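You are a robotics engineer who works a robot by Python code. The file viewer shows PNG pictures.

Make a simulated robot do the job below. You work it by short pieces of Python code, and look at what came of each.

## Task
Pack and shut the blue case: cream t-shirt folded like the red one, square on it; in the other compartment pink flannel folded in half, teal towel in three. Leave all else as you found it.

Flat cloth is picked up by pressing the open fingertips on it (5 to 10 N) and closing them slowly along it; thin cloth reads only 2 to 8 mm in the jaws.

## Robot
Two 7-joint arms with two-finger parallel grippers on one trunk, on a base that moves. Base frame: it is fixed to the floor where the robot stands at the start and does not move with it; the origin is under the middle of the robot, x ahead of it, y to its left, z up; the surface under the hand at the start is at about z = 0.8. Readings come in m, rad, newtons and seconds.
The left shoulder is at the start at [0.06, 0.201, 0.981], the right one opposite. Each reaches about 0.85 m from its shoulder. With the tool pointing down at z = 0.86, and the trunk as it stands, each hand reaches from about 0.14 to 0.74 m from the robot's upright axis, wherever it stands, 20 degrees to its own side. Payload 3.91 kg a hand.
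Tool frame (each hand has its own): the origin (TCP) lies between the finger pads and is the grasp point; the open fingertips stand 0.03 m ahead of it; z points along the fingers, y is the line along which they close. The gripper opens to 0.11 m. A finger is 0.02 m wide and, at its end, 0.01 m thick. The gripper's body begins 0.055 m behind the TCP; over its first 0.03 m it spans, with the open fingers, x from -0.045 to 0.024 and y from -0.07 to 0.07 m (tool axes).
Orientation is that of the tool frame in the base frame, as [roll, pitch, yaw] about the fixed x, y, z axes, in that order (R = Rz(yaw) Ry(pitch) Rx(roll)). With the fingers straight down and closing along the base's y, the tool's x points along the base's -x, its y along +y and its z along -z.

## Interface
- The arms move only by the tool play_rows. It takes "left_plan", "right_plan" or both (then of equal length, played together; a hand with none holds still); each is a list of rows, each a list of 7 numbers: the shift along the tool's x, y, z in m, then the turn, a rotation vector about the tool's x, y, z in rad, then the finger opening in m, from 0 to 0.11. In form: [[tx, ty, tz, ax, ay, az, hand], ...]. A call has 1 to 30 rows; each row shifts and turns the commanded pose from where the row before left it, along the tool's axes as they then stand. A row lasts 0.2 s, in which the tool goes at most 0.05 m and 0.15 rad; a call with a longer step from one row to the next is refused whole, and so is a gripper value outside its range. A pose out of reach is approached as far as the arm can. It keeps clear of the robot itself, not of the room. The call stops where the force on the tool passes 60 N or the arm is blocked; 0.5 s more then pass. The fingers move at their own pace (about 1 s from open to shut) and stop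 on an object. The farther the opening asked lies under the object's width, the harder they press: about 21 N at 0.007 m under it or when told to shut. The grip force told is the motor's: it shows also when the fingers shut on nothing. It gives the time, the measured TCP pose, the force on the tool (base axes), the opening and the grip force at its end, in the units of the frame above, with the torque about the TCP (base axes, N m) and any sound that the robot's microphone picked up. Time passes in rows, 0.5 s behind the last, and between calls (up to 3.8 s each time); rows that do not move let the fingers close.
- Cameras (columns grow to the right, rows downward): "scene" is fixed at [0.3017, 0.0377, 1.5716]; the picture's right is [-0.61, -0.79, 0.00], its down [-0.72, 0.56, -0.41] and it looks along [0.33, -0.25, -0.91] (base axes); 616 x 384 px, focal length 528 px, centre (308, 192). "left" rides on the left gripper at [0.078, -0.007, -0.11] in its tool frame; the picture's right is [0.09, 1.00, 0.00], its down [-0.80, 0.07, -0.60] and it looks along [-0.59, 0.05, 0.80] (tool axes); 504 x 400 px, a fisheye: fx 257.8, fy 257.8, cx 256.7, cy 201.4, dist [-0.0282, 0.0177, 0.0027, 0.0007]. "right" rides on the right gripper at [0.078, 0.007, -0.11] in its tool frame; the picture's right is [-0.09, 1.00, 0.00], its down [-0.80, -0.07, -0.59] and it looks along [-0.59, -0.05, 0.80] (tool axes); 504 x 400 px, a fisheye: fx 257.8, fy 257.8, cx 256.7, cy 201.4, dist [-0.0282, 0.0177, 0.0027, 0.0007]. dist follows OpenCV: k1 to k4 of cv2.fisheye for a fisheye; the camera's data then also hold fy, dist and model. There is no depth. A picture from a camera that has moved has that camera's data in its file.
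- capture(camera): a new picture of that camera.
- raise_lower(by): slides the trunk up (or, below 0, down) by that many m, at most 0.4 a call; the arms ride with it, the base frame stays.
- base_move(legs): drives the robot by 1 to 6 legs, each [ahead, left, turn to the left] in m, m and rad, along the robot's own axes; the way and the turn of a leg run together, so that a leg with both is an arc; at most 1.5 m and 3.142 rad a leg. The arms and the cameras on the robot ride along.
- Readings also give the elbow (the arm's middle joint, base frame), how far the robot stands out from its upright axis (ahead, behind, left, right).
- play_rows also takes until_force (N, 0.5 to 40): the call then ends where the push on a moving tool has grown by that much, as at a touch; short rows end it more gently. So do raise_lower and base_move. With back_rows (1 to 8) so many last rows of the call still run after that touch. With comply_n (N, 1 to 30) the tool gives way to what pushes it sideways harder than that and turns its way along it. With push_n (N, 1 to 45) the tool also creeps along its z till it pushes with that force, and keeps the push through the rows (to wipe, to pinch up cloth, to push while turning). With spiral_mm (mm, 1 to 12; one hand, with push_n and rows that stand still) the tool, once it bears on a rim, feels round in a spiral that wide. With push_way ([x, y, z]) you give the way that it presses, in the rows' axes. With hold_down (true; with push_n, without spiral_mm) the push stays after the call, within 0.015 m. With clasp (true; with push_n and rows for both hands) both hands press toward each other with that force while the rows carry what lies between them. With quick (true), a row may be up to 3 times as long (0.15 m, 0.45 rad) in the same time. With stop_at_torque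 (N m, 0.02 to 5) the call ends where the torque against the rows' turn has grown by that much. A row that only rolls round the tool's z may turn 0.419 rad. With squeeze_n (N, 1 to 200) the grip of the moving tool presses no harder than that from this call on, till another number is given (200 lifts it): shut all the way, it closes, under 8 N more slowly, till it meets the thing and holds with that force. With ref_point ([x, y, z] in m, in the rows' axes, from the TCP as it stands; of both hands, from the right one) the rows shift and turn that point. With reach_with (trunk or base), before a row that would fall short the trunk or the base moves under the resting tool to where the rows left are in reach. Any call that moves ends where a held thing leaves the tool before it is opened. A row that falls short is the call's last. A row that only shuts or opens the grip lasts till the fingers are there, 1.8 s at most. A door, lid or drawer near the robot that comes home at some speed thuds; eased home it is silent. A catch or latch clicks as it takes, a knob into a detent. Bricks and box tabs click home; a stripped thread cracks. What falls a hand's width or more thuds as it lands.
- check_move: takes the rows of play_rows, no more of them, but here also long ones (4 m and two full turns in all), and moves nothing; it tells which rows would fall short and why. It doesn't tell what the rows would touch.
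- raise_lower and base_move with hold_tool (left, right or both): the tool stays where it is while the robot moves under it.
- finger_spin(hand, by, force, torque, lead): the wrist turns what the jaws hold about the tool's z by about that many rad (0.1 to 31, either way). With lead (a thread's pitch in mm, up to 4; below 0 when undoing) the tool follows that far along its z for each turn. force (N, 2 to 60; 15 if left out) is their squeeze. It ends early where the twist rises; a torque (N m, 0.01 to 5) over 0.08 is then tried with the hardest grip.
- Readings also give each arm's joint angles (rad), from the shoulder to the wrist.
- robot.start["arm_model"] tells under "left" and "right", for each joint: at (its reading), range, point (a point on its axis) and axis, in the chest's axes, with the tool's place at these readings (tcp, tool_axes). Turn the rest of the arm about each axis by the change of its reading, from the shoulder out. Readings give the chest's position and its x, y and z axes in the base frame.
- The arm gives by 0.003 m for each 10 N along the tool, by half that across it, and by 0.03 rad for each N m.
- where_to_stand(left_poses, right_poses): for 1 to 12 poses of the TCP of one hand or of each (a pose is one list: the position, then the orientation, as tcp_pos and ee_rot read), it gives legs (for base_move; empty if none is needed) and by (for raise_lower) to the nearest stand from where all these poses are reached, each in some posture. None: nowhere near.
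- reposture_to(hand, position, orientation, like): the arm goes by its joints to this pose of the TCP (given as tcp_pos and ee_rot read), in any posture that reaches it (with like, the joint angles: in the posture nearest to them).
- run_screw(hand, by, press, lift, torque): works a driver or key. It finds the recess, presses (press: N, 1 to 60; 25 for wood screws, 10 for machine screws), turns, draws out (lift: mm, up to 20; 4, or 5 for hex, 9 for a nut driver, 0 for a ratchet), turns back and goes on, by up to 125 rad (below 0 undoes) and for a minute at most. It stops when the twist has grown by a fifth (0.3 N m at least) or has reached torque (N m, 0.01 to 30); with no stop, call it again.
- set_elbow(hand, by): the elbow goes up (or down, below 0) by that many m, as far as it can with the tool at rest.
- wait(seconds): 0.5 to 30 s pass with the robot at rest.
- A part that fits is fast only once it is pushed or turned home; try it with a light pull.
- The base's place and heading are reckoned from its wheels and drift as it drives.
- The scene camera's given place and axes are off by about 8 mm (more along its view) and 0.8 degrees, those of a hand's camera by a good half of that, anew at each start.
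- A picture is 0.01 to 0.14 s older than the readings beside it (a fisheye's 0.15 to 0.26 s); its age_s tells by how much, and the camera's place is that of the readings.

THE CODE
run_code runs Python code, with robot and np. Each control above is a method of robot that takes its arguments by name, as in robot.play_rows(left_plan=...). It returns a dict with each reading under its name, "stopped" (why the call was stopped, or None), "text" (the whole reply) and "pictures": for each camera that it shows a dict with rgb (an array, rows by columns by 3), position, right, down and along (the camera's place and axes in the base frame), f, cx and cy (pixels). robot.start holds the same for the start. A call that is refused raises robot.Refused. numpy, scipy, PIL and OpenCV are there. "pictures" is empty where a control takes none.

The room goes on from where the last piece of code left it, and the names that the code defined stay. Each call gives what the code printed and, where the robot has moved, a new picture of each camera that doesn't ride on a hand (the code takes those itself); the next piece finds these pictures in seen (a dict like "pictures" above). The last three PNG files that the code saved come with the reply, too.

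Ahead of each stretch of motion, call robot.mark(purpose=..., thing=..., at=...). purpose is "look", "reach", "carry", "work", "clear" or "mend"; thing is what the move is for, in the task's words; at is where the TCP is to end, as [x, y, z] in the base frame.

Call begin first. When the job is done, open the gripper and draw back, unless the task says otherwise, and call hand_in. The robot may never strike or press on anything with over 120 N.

Request:
begin()

```text
The code runs in /workdir/runs/start0.
time_s: 0.0
left_tcp_pos: [0.535, 0.0689, 0.9898]
left_ee_rot: [3.141, -0.004, 3.141]
left_force: [0.5, -0.9, 0.1]
left_ft_torque: [0.05, 0.04, 0.0]
left_grip_width: 0.11
left_grasp_force: 0.1
left_joint angles: [-0.49, 0.705, -0.171, 1.203, -0.222, 1.37, 0.41]
left_elbow: [0.2551, 0.1937, 1.2601]
right_tcp_pos: [0.3513, -0.2736, 1.0362]
right_ee_rot: [-3.141, -0.002, -3.141]
right_force: [0.1, 0.9, -0.8]
right_ft_torque: [-0.02, 0.0, 0.01]
right_grip_width: 0.1104
right_grasp_force: 0.1
right_joint angles: [0.049, -0.04, 0.124, 1.827, -0.349, 1.393, 0.143]
right_elbow: [0.0441, -0.3149, 1.3013]
trunk travel left (down, up): [-0.425, 0.165]
robot x, y, heading: [-0.001, 0.0048, 0.002]
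stands out: [0.585, 0.287, 0.295, 0.382]
chest position: [0.0021, -0.0001, 0.9806]
chest axes: [[1.0, 0.0, -0.0017], [0.0, 1.0, 0.0006], [0.0017, -0.0006, 1.0]]
at 0 s; pictures: scene
```

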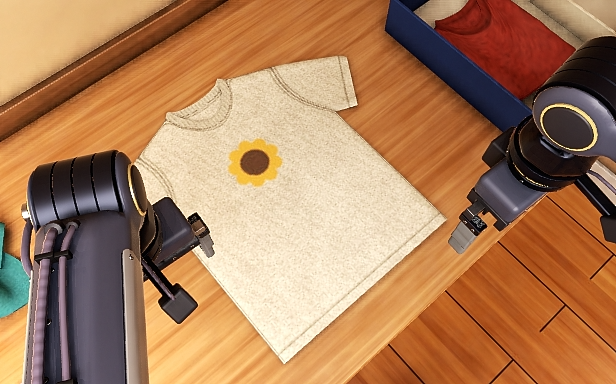

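```python
import numpy as np, cv2
from PIL import Image
print(robot.start.keys())
print(robot.start['text'])
print(robot.start['arm_model'])
pics={}
for c in ['scene','left','right']:
    r=robot.capture(camera=c)
    p=r['pictures'][c]
    pics[c]=p
    print(c,{k:v for k,v in p.items() if k!='rgb'})
    im=Image.fromarray(p['rgb']); im=im.resize((im.width*2,im.height*2),Image.LANCZOS); im.save(c+'.png')
```

```text
dict_keys(['stopped', 'text', 'time_s', 'left_tcp_pos', 'left_ee_rot', 'left_force', 'left_ft_torque', 'left_grip_width', 'left_grasp_force', 'left_joint angles', 'left_elbow', 'right_tcp_pos', 'right_ee_rot', 'right_force', 'right_ft_torque', 'right_grip_width', 'right_grasp_force', 'right_joint angles', 'right_elbow', 'trunk travel left (down, up)', 'robot x, y, heading', 'stands out', 'chest position', 'chest axes', 'pictures', 'arm_model'])
time_s: 0.0
left_tcp_pos: [0.535, 0.0689, 0.9898]
left_ee_rot: [3.141, -0.004, 3.141]
left_force: [0.5, -0.9, 0.1]
left_ft_torque: [0.05, 0.04, 0.0]
left_grip_width: 0.11
left_grasp_force: 0.1
left_joint angles: [-0.49, 0.705, -0.171, 1.203, -0.222, 1.37, 0.41]
left_elbow: [0.2551, 0.1937, 1.2601]
right_tcp_pos: [0.3513, -0.2736, 1.0362]
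right_ee_rot: [-3.141, -0.002, -3.141]
right_force: [0.1, 0.9, -0.8]
right_ft_torque: [-0.02, 0.0, 0.01]
right_grip_width: 0.1104
right_grasp_force: 0.1
right_joint angles: [0.049, -0.04, 0.124, 1.827, -0.349, 1.393, 0.143]
right_elbow: [0.0441, -0.3149, 1.3013]
trunk travel left (down, up): [-0.425, 0.165]
robot x, y, heading: [-0.001, 0.0048, 0.002]
stands out: [0.585, 0.287, 0.295, 0.382]
chest position: [0.0021, -0.0001, 0.9806]
chest axes: [[1.0, 0.0, -0.0017], [0.0, 1.0, 0.0006], [0.0017, -0.0006, 1.0]]
{'left': {'at': [-0.48991, 0.70494, -0.17069, 1.20201, -0.22218, 1.36973, 0.41103], 'range': [[-2.25147, 2.25147], [-1.46608, 2.05949], [-2.56563, 2.56563], [0.03491, 2.6529], [-2.86234, 2.86234], [-2.00713, 2.00713], [-3.00197, 3.00197]], 'point': [[0.0586, 0.1467, -0.1509], [0.0584, 0.202, 0.0002], [0.1162, 0.1995, 0.0834], [0.2512, 0.1936, 0.2777], [0.3409, 0.1545, 0.258], [0.5316, 0.0714, 0.2161], [0.5318, 0.0714, 0.1461]], 'axis': [[-0.0016, 0.3434, 0.9392], [0.471, 0.8287, -0.3023], [-0.5705, 0.0248, -0.8209], [0.3498, 0.9117, -0.2156], [-0.8988, 0.3915, 0.1973], [0.3995, 0.9167, 0.0004], [-0.0024, 0.0006, 1.0]], 'slides': [False, False, False, False, False, False, False], 'tcp': [0.5321, 0.0713, 0.0111], 'tool_axes': [[-1.0, -0.0001, -0.0024], [-0.0001, 1.0, -0.0006], [0.0024, -0.0006, -1.0]]}, 'right': {'at': [0.04852, -0.04067, 0.12305, 1.82666, -0.34959, 1.39295, 0.14312], 'range': [[-2.25147, 2.25147], [-1.46608, 2.05949], [-2.56563, 2.56563], [0.03491, 2.6529], [-2.86234, 2.86234], [-2.00713, 2.00713], [-3.00197, 3.00197]], 'point': [[0.0586, -0.1457, -0.1508], [0.0584, -0.2008, 0.0004], [0.0541, -0.2353, 0.0957], [0.0441, -0.3158, 0.318], [0.1414, -0.3018, 0.3005], [0.3482, -0.272, 0.2635], [0.3483, -0.272, 0.1935]], 'axis': [[0.0016, 0.3424, -0.9396],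 [0.0479, 0.9385, 0.342], [-0.0422, -0.3402, 0.9394], [-0.075, 0.9387, 0.3366], [0.9746, 0.1405, -0.1747], [-0.1429, 0.9897, -0.0008], [0.0023, -0.0004, -1.0]], 'slides': [False, False, False, False, False, False, False], 'tcp': [0.3486, -0.2721, 0.0585], 'tool_axes': [[-1.0, -0.0002, -0.0023], [-0.0002, 1.0, -0.0004], [0.0023, -0.0004, -1.0]]}}
scene {'position': array([0.3017, 0.0377, 1.5716]), 'right': array([-0.6132, -0.7899,  0.    ]), 'down': array([-0.719 ,  0.5581, -0.4143]), 'along': array([ 0.3272, -0.254 , -0.9102]), 'f': 527.5, 'cx': 308.0, 'cy': 192.0, 'age_s': 0.03}
left {'position': array([0.4569, 0.063 , 1.1006]), 'right': array([-8.700e-02,  9.962e-01,  7.000e-04]), 'down': array([0.8013, 0.0696, 0.5942]), 'along': array([ 0.5918,  0.0521, -0.8043]), 'f': 257.8, 'cx': 256.7, 'cy': 201.4, 'fy': 257.8, 'dist': array([-0.0282,  0.0177,  0.0027,  0.0007]), 'model': 'fisheye', 'age_s': 0.217}
right {'position': array([ 0.2738, -0.2671,  1.1464]), 'right': array([8.710e-02, 9.962e-01, 9.000e-04]), 'down': array([ 0.802 , -0.0707,  0.5931]), 'along': array([ 0.5909, -0.0509, -0.8051]), 'f': 257.8, 'cx': 256.7, 'cy': 201.4, 'fy': 257.8, 'dist': array([-0.0282,  0.0177,  0.0027,  0.0007]), 'model': 'fisheye', 'age_s': 0.194}
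at 0 s; pictures: scene.png, left.png, right.png
```

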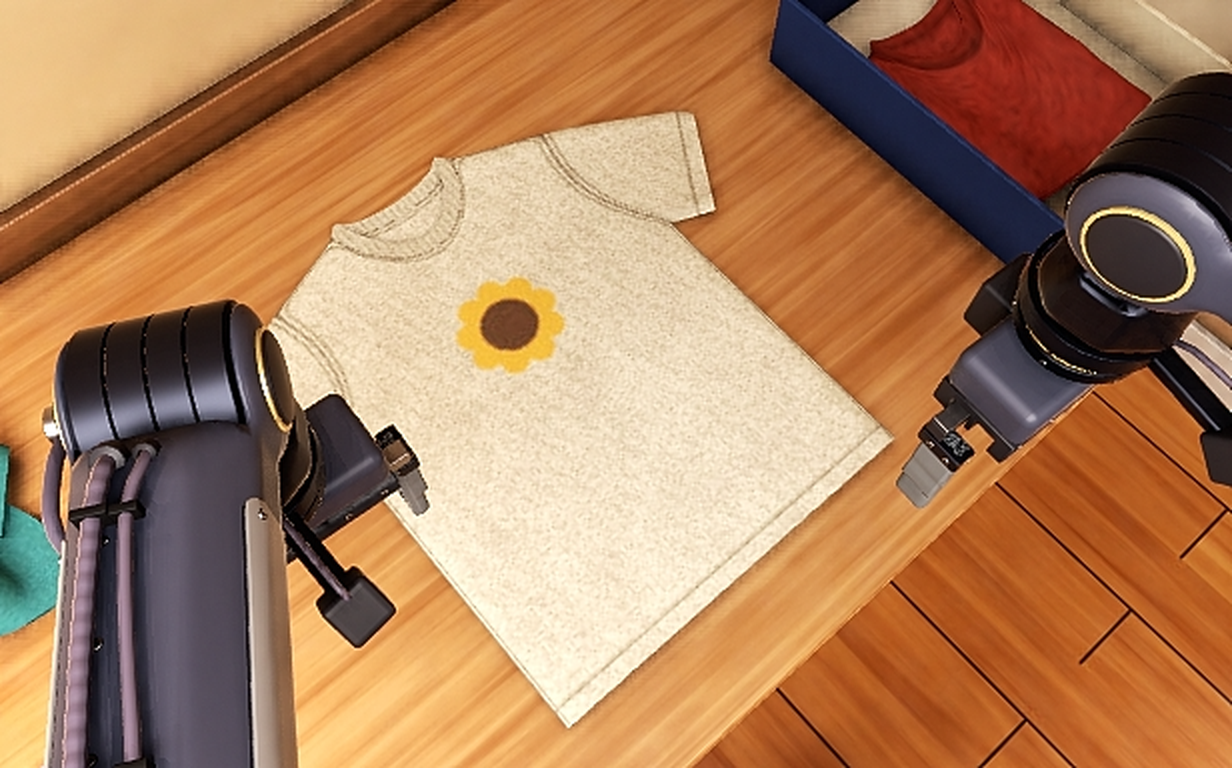

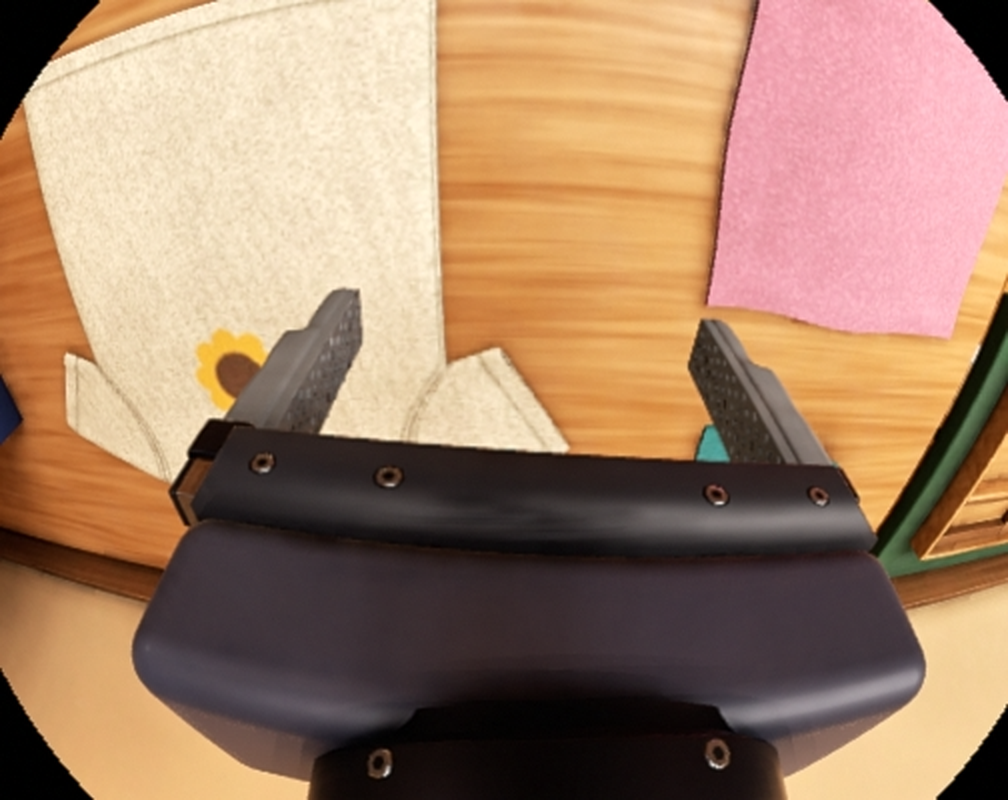

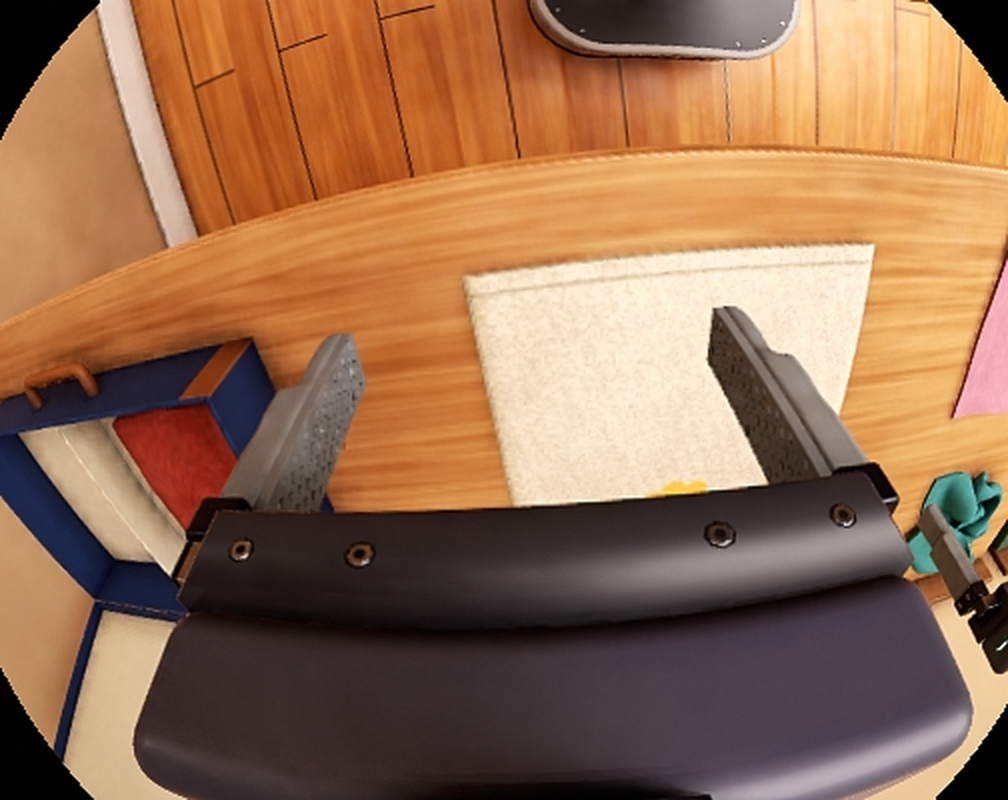

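```python
from scipy.spatial.transform import Rotation as Rot
def proj(p,P):
    P=np.asarray(P,float); d=P-p['position']
    x=d@p['right']; y=d@p['down']; z=d@p['along']
    if p.get('model')=='fisheye':
        r=np.hypot(x,y); th=np.arctan2(r,z); k=p['dist']
        thd=th*(1+k[0]*th**2+k[1]*th**4+k[2]*th**6+k[3]*th**8)
        s=thd/np.maximum(r,1e-9)
        u=p['cx']+p['f']*x*s; v=p['cy']+p['fy']*y*s
        bad=th>1.45
    else:
        u=p['cx']+p['f']*x/z; v=p['cy']+p['f']*y/z; bad=z<=0
    u=np.where(bad,-1e4,u); v=np.where(bad,-1e4,v)
    return np.stack([u,v],-1)
def ray(p,u,v):
    a=(u-p['cx'])/p['f']; b=(v-p['cy'])/p.get('fy',p['f'])
    if p.get('model')=='fisheye':
        thd=np.hypot(a,b); th=thd; k=p['dist']
        for _ in range(30):
            th=thd/(1+k[0]*th**2+k[1]*th**4+k[2]*th**6+k[3]*th**8)
        s=np.sin(th)/max(thd,1e-9)
        d=a*s*p['right']+b*s*p['down']+np.cos(th)*p['along']
    else:
        d=a*p['right']+b*p['down']+p['along']
    return d/np.linalg.norm(d)
def hit(p,u,v,z=0.8):
    d=ray(p,u,v); t=(z-p['position'][2])/d[2]; return p['position']+t*d
def tri(obs):
    A=np.zeros((3,3));b=np.zeros(3)
    for p,u,v in obs:
        d=ray(p,u,v); M=np.eye(3)-np.outer(d,d); A+=M; b+=M@p['position']
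    X=np.linalg.solve(A,b)
    res=[np.linalg.norm((np.eye(3)-np.outer(ray(p,u,v),ray(p,u,v)))@(X-p['position'])) for p,u,v in obs]
    return X,np.round(res,4)
def ortho(p,xr=(0.2,1.1),yr=(-1.0,0.8),z=0.8,res=0.0015,grid=0.1,name=None,marks=()):
    xs=np.arange(xr[1],xr[0],-res); ys=np.arange(yr[1],yr[0],-res)
    X,Y=np.meshgrid(xs,ys,indexing='ij')
    uv=proj(p,np.stack([X,Y,np.full_like(X,z)],-1)).astype(np.float32)
    im=cv2.remap(p['rgb'],uv[...,0],uv[...,1],cv2.INTER_CUBIC)
    im=np.ascontiguousarray(im)
    if grid:
        ov=im.copy()
        for x in np.arange(np.ceil(xr[0]/grid)*grid,xr[1],grid):
            r=int(round((xr[1]-x)/res)); cv2.line(ov,(0,r),(im.shape[1],r),(0,255,255),1)
        for y in np.arange(np.ceil(yr[0]/grid)*grid,yr[1],grid):
            c=int(round((yr[1]-y)/res)); cv2.line(ov,(c,0),(c,im.shape[0]),(0,255,255),1)
        im=cv2.addWeighted(ov,0.35,im,0.65,0)
        for x in np.arange(np.ceil(xr[0]/grid)*grid,xr[1],grid):
            r=int(round((xr[1]-x)/res)); cv2.putText(im,'%.2f'%x,(2,r-2),0,0.4,(255,255,255),1)
        for y in np.arange(np.ceil(yr[0]/grid)*grid,yr[1],grid):
            c=int(round((yr[1]-y)/res)); cv2.putText(im,'%.2f'%y,(c+2,12),0,0.4,(255,255,255),1)
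    for m in marks:
        cv2.circle(im,(int(round((yr[1]-m[1])/res)),int(round((xr[1]-m[0])/res))),3,(255,0,255),-1)
    if name: Image.fromarray(im).save(name)
    return im
pics0=dict(pics)
for c in pics: ortho(pics[c],name='o_'+c+'.png')
```

```text
at 0 s; pictures: o_scene.png, o_left.png, o_right.png
```

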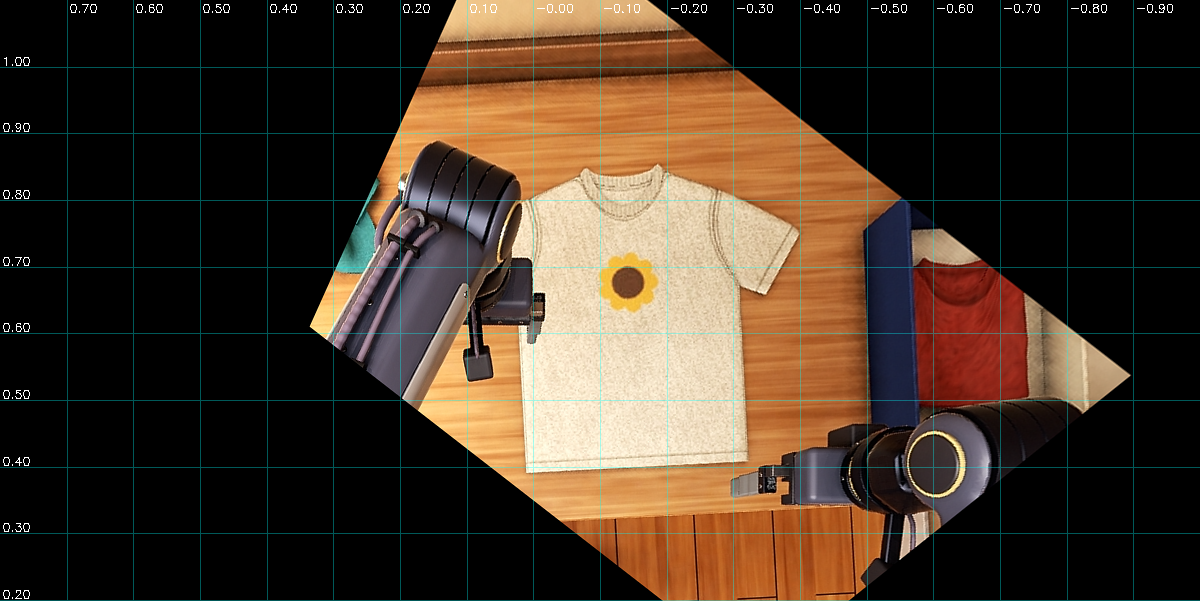

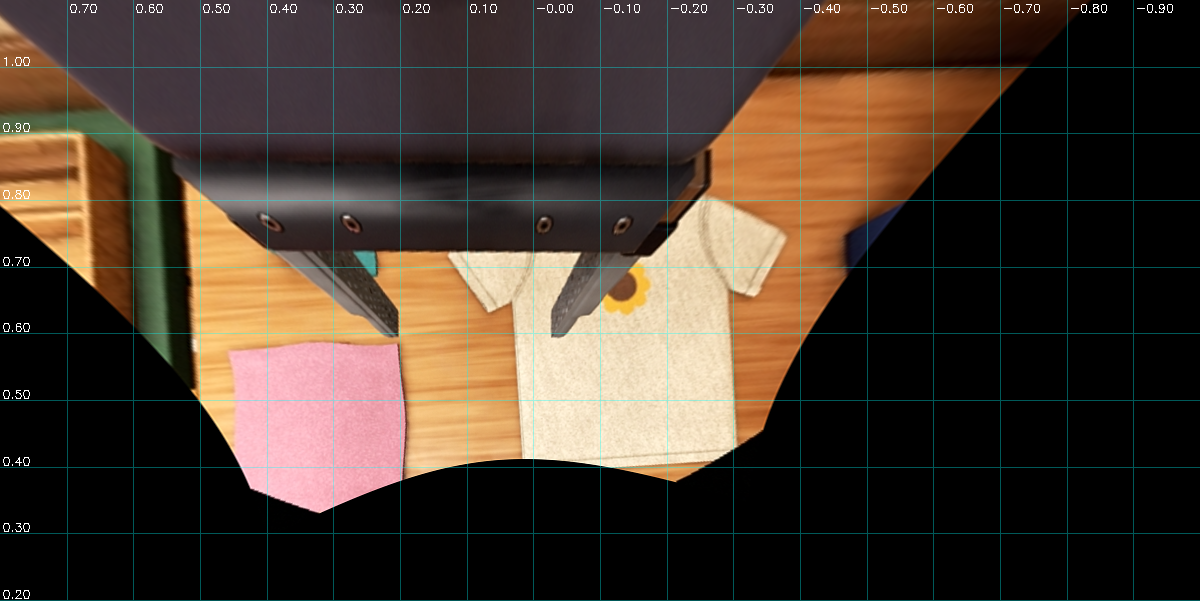

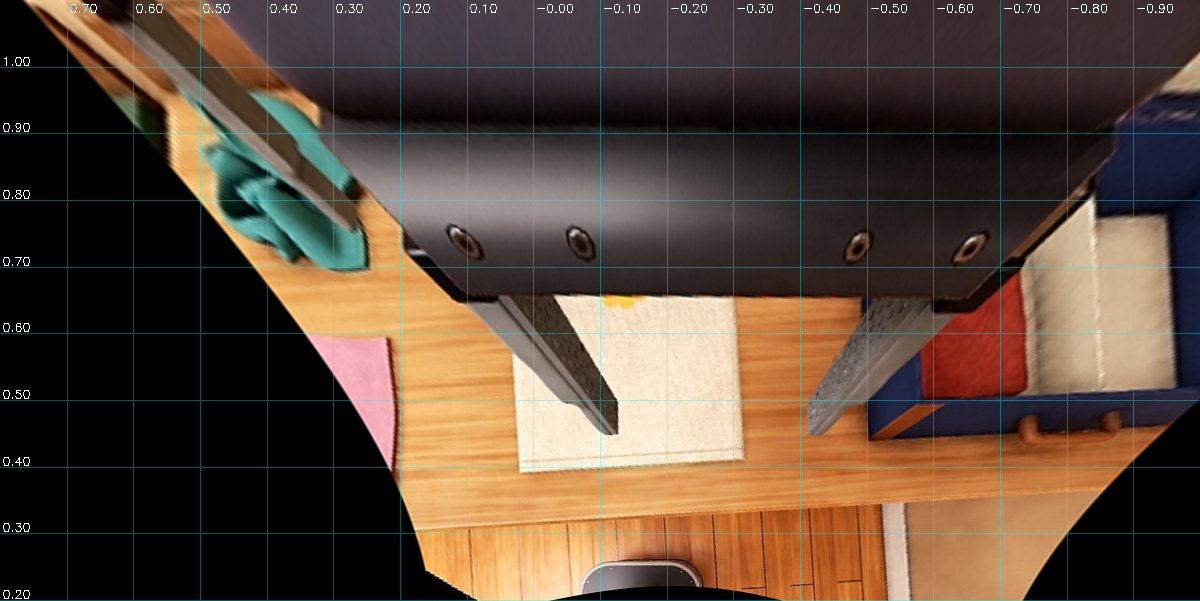

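```python
def crop(p,u0,v0,u1,v1,s,name,gamma=1.0,ticks=True):
    im=p['rgb'][v0:v1,u0:u1]
    if gamma!=1.0: im=(255*(im/255.)**gamma).astype(np.uint8)
    im=cv2.resize(im,None,fx=s,fy=s,interpolation=cv2.INTER_CUBIC)
    if ticks:
        for u in range((u0//20+1)*20,u1,20):
            c=int((u-u0+0.5)*s); cv2.line(im,(c,0),(c,8),(0,255,0),1); cv2.putText(im,str(u),(c-10,20),0,0.4,(0,255,0),1)
        for v in range((v0//20+1)*20,v1,20):
            c=int((v-v0+0.5)*s); cv2.line(im,(0,c),(8,c),(0,255,0),1); cv2.putText(im,str(v),(10,c+4),0,0.4,(0,255,0),1)
    Image.fromarray(im).save(name)
crop(pics['scene'],370,0,616,150,5,'a.png',0.7)
crop(pics['right'],0,150,180,400,4,'b.png',0.7)
crop(pics['right'],400,180,504,340,6,'c.png',0.8)
```

```text
at 0 s; pictures: a.png, b.png, c.png
```

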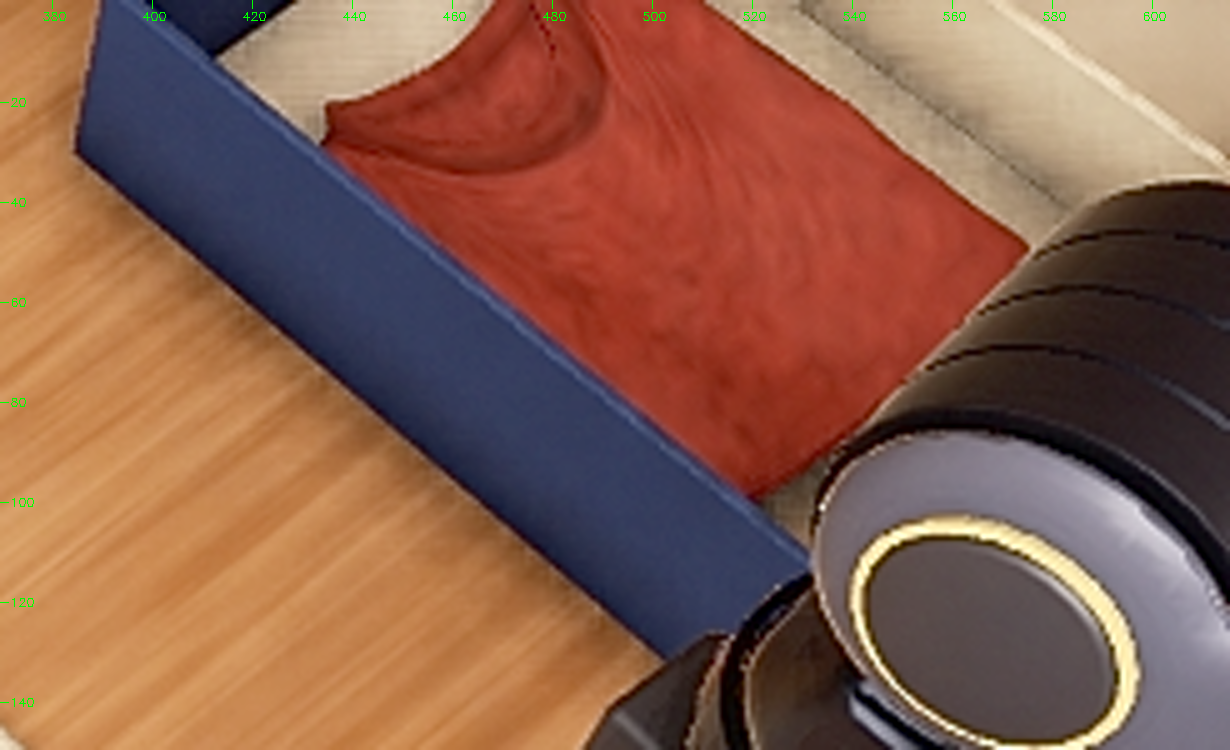

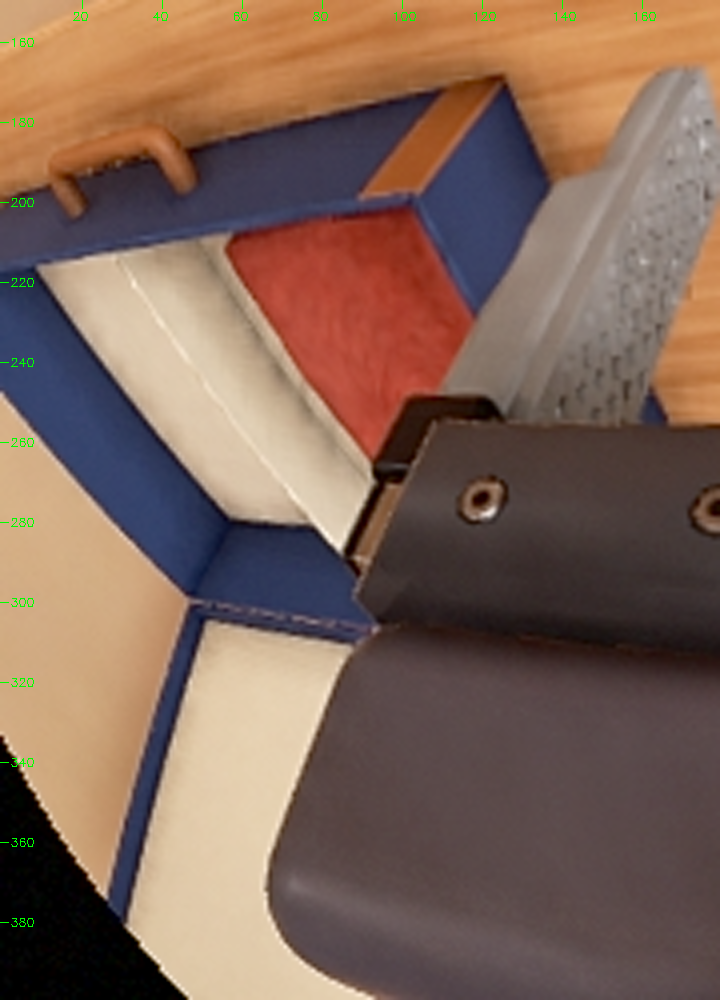

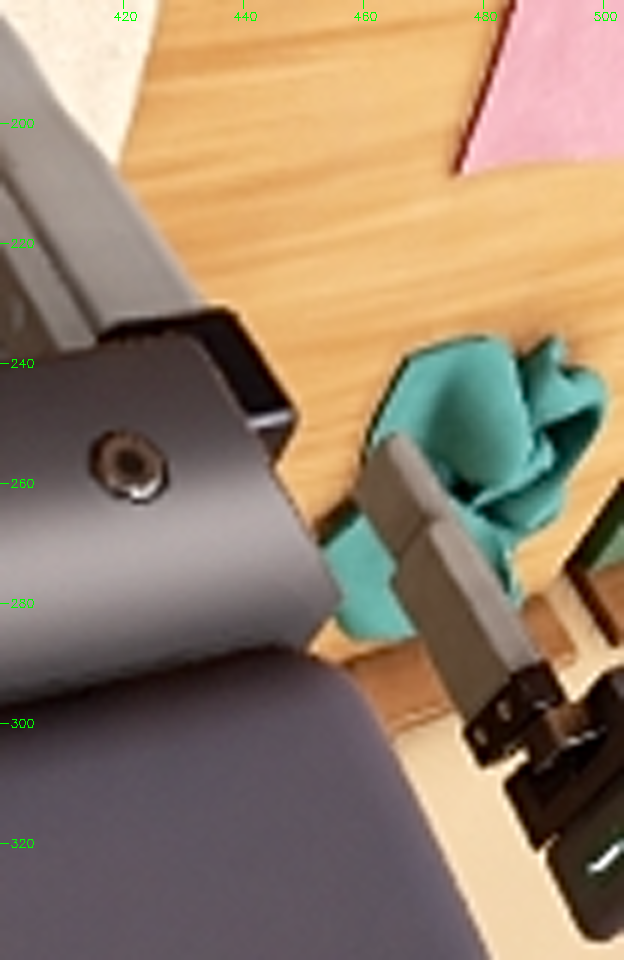

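```python
R0=np.diag([-1.,1.,-1.])
def ori(yaw=0,lx=0,ly=0):
    """yaw deg about base z; fingers lean toward +x by lx deg / +y by ly deg"""
    v=np.radians([ly,-lx,0.])
    return Rot.from_rotvec(v).as_matrix()@Rot.from_euler('z',yaw,degrees=True).as_matrix()@R0
def rpy(R): return Rot.from_matrix(R).as_euler('xyz').tolist()
print(ori(0,30,0)[:,2],ori(0,0,30)[:,2])
for x in [0.72,0.76,0.8,0.84,0.88,0.92,0.96]:
    try:
        r=robot.where_to_stand(right_poses=[[x,-0.25,0.83]+rpy(ori())],left_poses=[[x,-0.0,0.83]+rpy(ori())])
        print(x,r['text'][:300].replace('\n',' | '))
    except Exception as e: print(x,e)
S=pics['scene'];L=pics['left'];Rr=pics['right']
for nm,obs in dict(hemR=[(S,446,219),(Rr,232,138.5),(L,12,47)],hemL=[(S,284,363.5),(Rr,437,122)],pitR=[(S,336,111),(L,47,180)],cuffR=[(S,357.5,105),(L,33,176.5)],flower=[(S,254.5,162),(L,119,188)],casecorner=[(S,385,30),(L,11,209)]).items():
    print(nm,tri(obs),[hit(*o).round(3) for o in obs])
```

```text
[ 0.5        0.        -0.8660254] [ 0.         0.5       -0.8660254]
0.72 legs: [[0.225, 0.0, 0.0]] | by: -0.1
0.76 legs: [[0.225, 0.0, 0.0]] | by: 0.1
0.8 legs: [[0.3, 0.0, 0.0]] | by: -0.1
0.84 legs: [[0.3, -0.075, 0.0]] | by: -0.1
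0.88 legs: [[0.375, 0.0, 0.0]] | by: 0.1
0.92 legs: [[0.375, -0.075, 0.0]] | by: 0.1
0.96 legs: [[0.375, -0.15, 0.0]] | by: 0.1
hemR (array([ 0.41867153, -0.32194115,  0.78415706]), array([0.0089, 0.005 , 0.007 ])) [array([ 0.409, -0.32 ,  0.8  ]), array([ 0.412, -0.315,  0.8  ]), array([ 0.427, -0.302,  0.8  ])]
hemL (array([0.38891768, 0.01134192, 0.8120809 ]), array([0.001, 0.001])) [array([0.391, 0.011, 0.8  ]), array([0.392, 0.022, 0.8  ])]
pitR (array([ 0.68085139, -0.32092269,  0.77636827]), array([0.0013, 0.0013])) [array([ 0.671, -0.31 ,  0.8  ]), array([ 0.663, -0.293,  0.8  ])]
cuffR (array([ 0.66896718, -0.35766204,  0.77916707]), array([0.0017, 0.0017])) [array([ 0.658, -0.347,  0.8  ]), array([ 0.657, -0.331,  0.8  ])]
flower (array([ 0.6858571 , -0.14616752,  0.77933446]), array([0.0003, 0.0003])) [array([ 0.676, -0.141,  0.8  ]), array([ 0.671, -0.133,  0.8  ])]
casecorner (array([ 0.77124978, -0.51371703,  0.77285621]), array([0.0017, 0.0017])) [array([ 0.754, -0.495,  0.8  ]), array([ 0.747, -0.466,  0.8  ])]
at 0 s; pictures: scene
```

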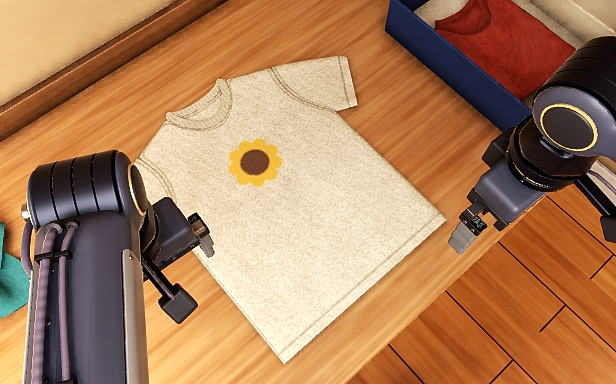

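```python
from scipy.spatial.transform import Slerp
from scipy.interpolate import PchipInterpolator
ST={'r':robot.start}
def upd(r):
    if 'left_tcp_pos' in r: ST['r']=r
    return r
def pose(h):
    r=ST['r']; return np.array(r[h+'_tcp_pos'],float),Rot.from_euler('xyz',r[h+'_ee_rot']).as_matrix()
GR={'left':0.11,'right':0.11}
def brief(r):
    print('t',r.get('time_s'),'stopped',r.get('stopped'),'base',r.get('robot x, y, heading'),'chestz',r['chest position'][2])
    for h in ['left','right']:
        R=Rot.from_euler('xyz',r[h+'_ee_rot']).as_matrix()
        print(' ',h,np.round(r[h+'_tcp_pos'],4),'z',R[:,2].round(2),'y',R[:,1].round(2),'F',r[h+'_force'],'w',r[h+'_grip_width'],'gf',r[h+'_grasp_force'],'q',np.round(r[h+'_joint angles'],2))
    keys=[k for k in r.keys()]
    for l in r['text'].split('\n'):
        if l.split(':')[0] not in robot.start: print('  >',l)
def to_rows(start,seq):
    p,R=start; rows=[]
    for (q,Q,g) in seq:
        rows.append([*(R.T@(q-p)),*Rot.from_matrix(R.T@Q).as_rotvec(),float(np.clip(g,0,0.11))]); p,R=q,Q
    return [[float(v) for v in r] for r in rows]
def plan(wps,v=0.04,w=0.12,ease=True,starts=None,n=None):
    """wps: {hand:[(pos,R,grip),...]} with equal counts; smooth path through them"""
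    hs=list(wps); P={};RR={};G={}
    for h in hs:
        p0,R0_=starts[h] if starts else pose(h)
        P[h]=[p0];RR[h]=[R0_];G[h]=[GR[h]]
        for (p,R,g) in wps[h]:
            P[h].append(P[h][-1] if p is None else np.array(p,float)); RR[h].append(RR[h][-1] if R is None else R); G[h].append(G[h][-1] if g is None else g)
    m=len(P[hs[0]]); T=[0]
    for i in range(m-1):
        T.append(T[-1]+max(0.3,max(max(np.linalg.norm(P[h][i+1]-P[h][i])/v,Rot.from_matrix(RR[h][i].T@RR[h][i+1]).magnitude()/w) for h in hs)))
    T=np.array(T); N=n or max(2,int(np.ceil(T[-1]*(1.15 if ease else 1))))
    while True:
        s=np.arange(1,N+1)/N
        if ease:
            a=min(0.3,2.0/N); s=np.where(s<a,s*s/(2*a),np.where(s>1-a,(1-a)-(1-s)**2/(2*a),s-a/2))/(1-a)
        t=np.clip(s*T[-1],0,T[-1]); out={}; ok=True; seqs={}
        for h in hs:
            pp=PchipInterpolator(T,np.array(P[h]))(t); rr=Slerp(T,Rot.from_matrix(np.array(RR[h])))(t).as_matrix(); gg=np.interp(t,T,G[h])
            seqs[h]=list(zip(pp,rr,gg)); rows=to_rows((P[h][0],RR[h][0]),seqs[h]); out[h]=rows; A=np.array(rows)
            if np.linalg.norm(A[:,:3],axis=1).max()>0.0495 or np.linalg.norm(A[:,3:6],axis=1).max()>0.148: ok=False
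        if ok: return out
        N+=1
def check(rows):
    n=len(next(iter(rows.values())))
    if n>30:
        # merge rows pairwise
        k=int(np.ceil(n/30)); new={}
        for h,rs in rows.items():
            p,R=np.zeros(3),np.eye(3); seq=[]
            for i,r in enumerate(rs):
                p=p+R@np.array(r[:3]); R=R@Rot.from_rotvec(r[3:6]).as_matrix()
                if (i+1)%k==0 or i==n-1: seq.append((p,R,r[6]))
            new[h]=to_rows((np.zeros(3),np.eye(3)),seq)
        rows=new
    r=robot.check_move(**{h+'_plan':v for h,v in rows.items()}); print('check(%d rows):'%n,r['text'][:900]); return r
def play(rows,quiet=False,**kw):
    n=len(next(iter(rows.values()))); k=int(np.ceil(n/30)); m=int(np.ceil(n/k))
    for i in range(0,n,m):
        r=upd(robot.play_rows(**{h+'_plan':v[i:i+m] for h,v in rows.items()},**kw))
        for h in rows: GR[h]=rows[h][min(i+m,n)-1][6]
        if r['stopped']: break
    if not quiet: brief(r)
    return r
def go(wps,v=0.04,w=0.12,ease=True,quiet=False,**kw): return play(plan(wps,v,w,ease),quiet=quiet,**kw)
HIST=[]
def cap(c,name=None,s=2):
    p=robot.capture(camera=c)['pictures'][c]; pics[c]=p; HIST.append((c,p))
    if name:
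        im=Image.fromarray(p['rgb']); im.resize((im.width*s,im.height*s),Image.LANCZOS).save(name)
    return p
robot.mark(purpose='reach',thing='cream t-shirt',at=[0.625,-0.07,0.99])
r=upd(robot.base_move(legs=[[0.09,-0.14,0.0]])); brief(r); print(r['stands out'])
rows=plan({'right':[([0.54,-0.64,1.06],ori(0,14,-3),0.11)]})
check(rows)
```

```text
t 1.8 stopped None base [0.0854, -0.1394, 0.003] chestz 0.9809
  left [ 0.6225 -0.0661  0.9883] z [-0.  0. -1.] y [-0.  1.  0.] F [0.7, 0.2, 1.3] w 0.11 gf 0.1 q [-0.49  0.71 -0.17  1.2  -0.22  1.37  0.41]
  right [ 0.4401 -0.4092  1.0373] z [-0.  0. -1.] y [-0.  1.  0.] F [-0.4, -0.5, -0.2] w 0.1104 gf 0.0 q [ 0.05 -0.04  0.12  1.82 -0.35  1.4   0.14]
[0.585, 0.287, 0.295, 0.382]
check(8 rows): every row is in reach
at 2 s; pictures: scene
```

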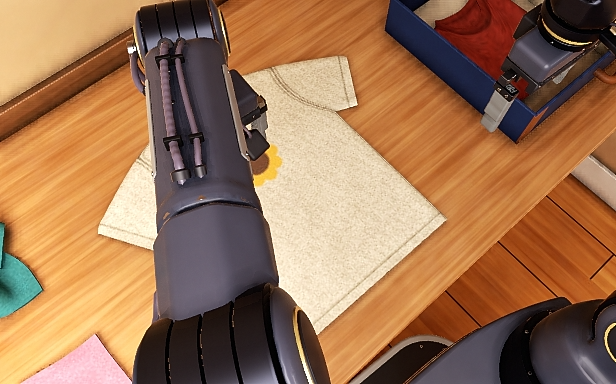

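```python
cap('left','l.png'); picL1=pics['left']
picR1=cap('right')
robot.mark(purpose='look',thing='red t-shirt in the blue case',at=[0.54,-0.64,1.06])
r=play(rows)
picR2=cap('right','r.png')
ortho(picR2,xr=(0.35,0.95),yr=(-1.1,-0.35),z=0.81,res=0.0007,grid=0.05,name='o.png');
```

```text
t 4.6 stopped None base [0.0853, -0.1392, 0.003] chestz 0.9809
  left [ 0.6222 -0.066   0.9885] z [-0.  0. -1.] y [-0.  1.  0.] F [-0.4, 0.1, 0.3] w 0.11 gf 0.0 q [-0.49  0.7  -0.17  1.2  -0.22  1.37  0.41]
  right [ 0.5385 -0.639   1.0627] z [ 0.24 -0.05 -0.97] y [ 0.01  1.   -0.05] F [0.9, -0.4, 0.5] w 0.1104 gf 0.0 q [ 0.37  0.21 -0.14  1.25 -0.2   1.27 -0.52]
  > right joints allow a turn about the tool's z of: [3.665, -2.443]
at 5 s; pictures: scene, l.png, r.png, o.png
```

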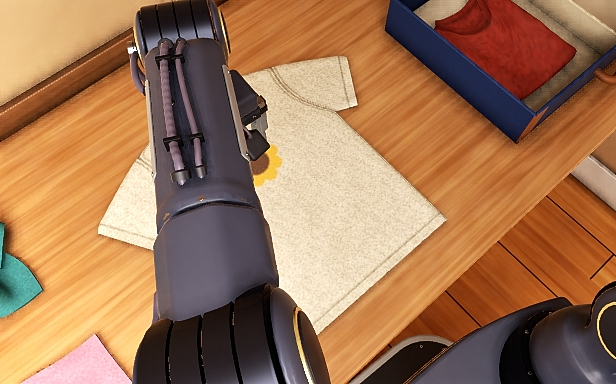

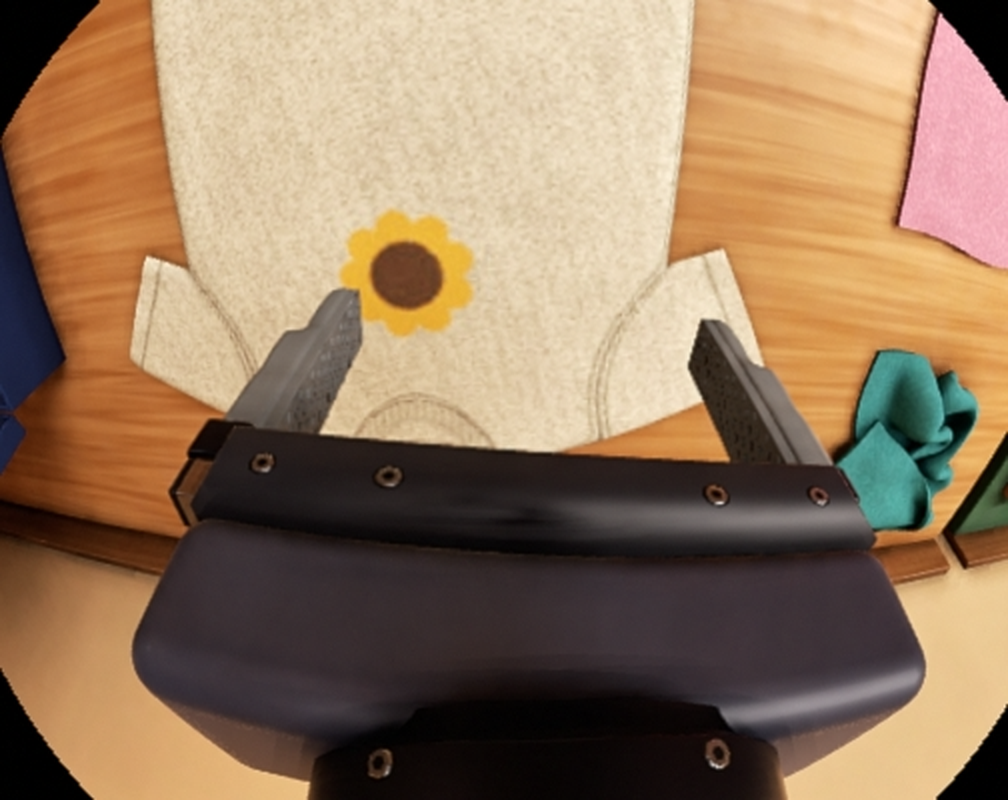

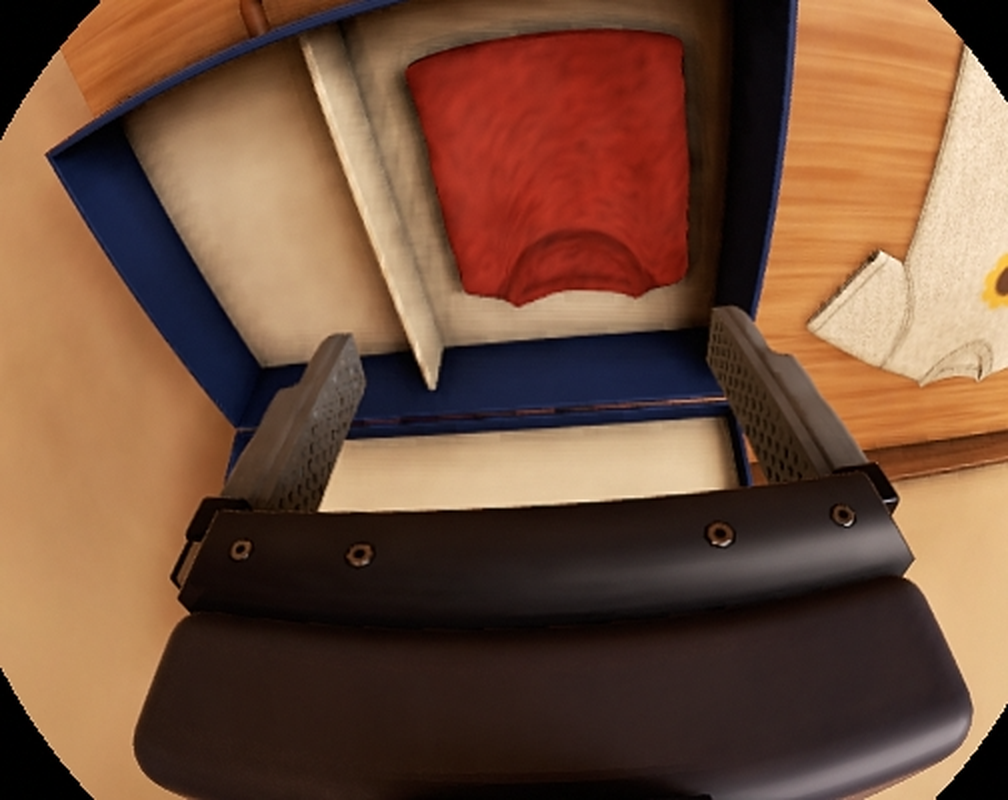

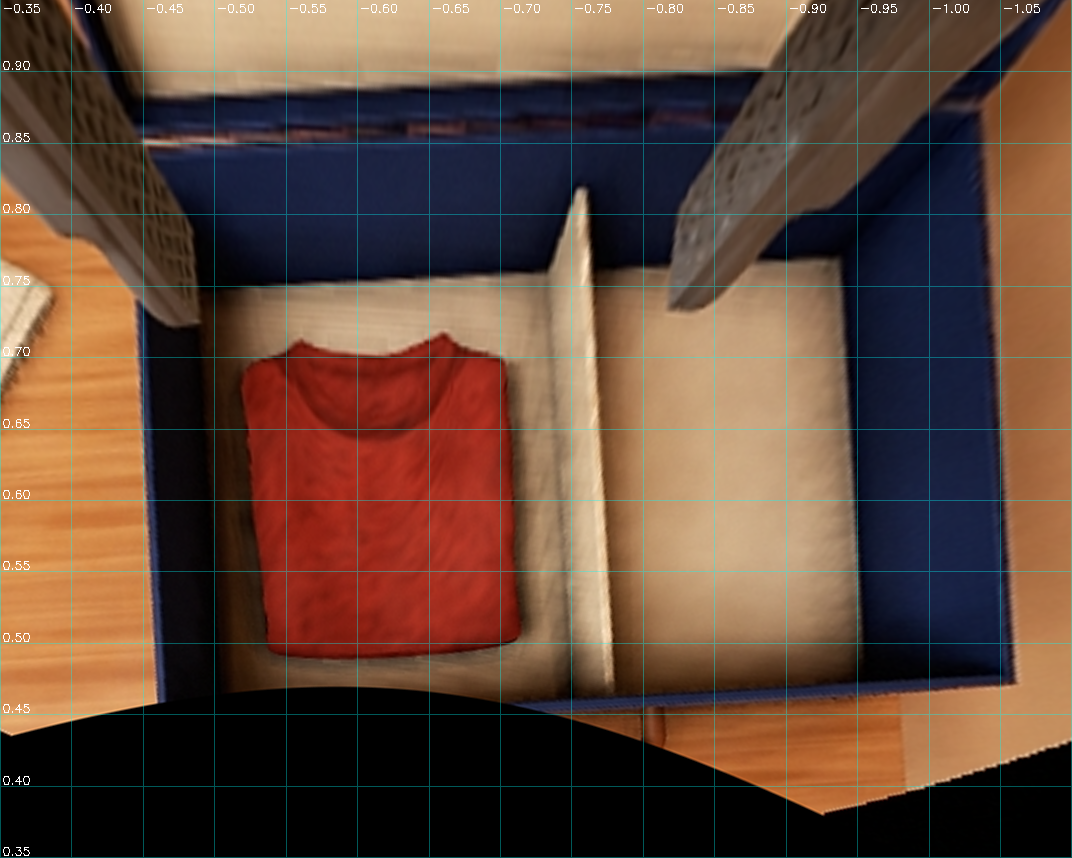

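```python
crop(picR2,390,100,504,210,9,'a.png',1.0)
crop(picR2,185,0,365,170,6,'b.png',0.6)
picS1=seen['scene']
crop(picS1,420,0,616,150,6,'c.png',0.6)
```

```text
at 5 s; pictures: a.png, b.png, c.png
```

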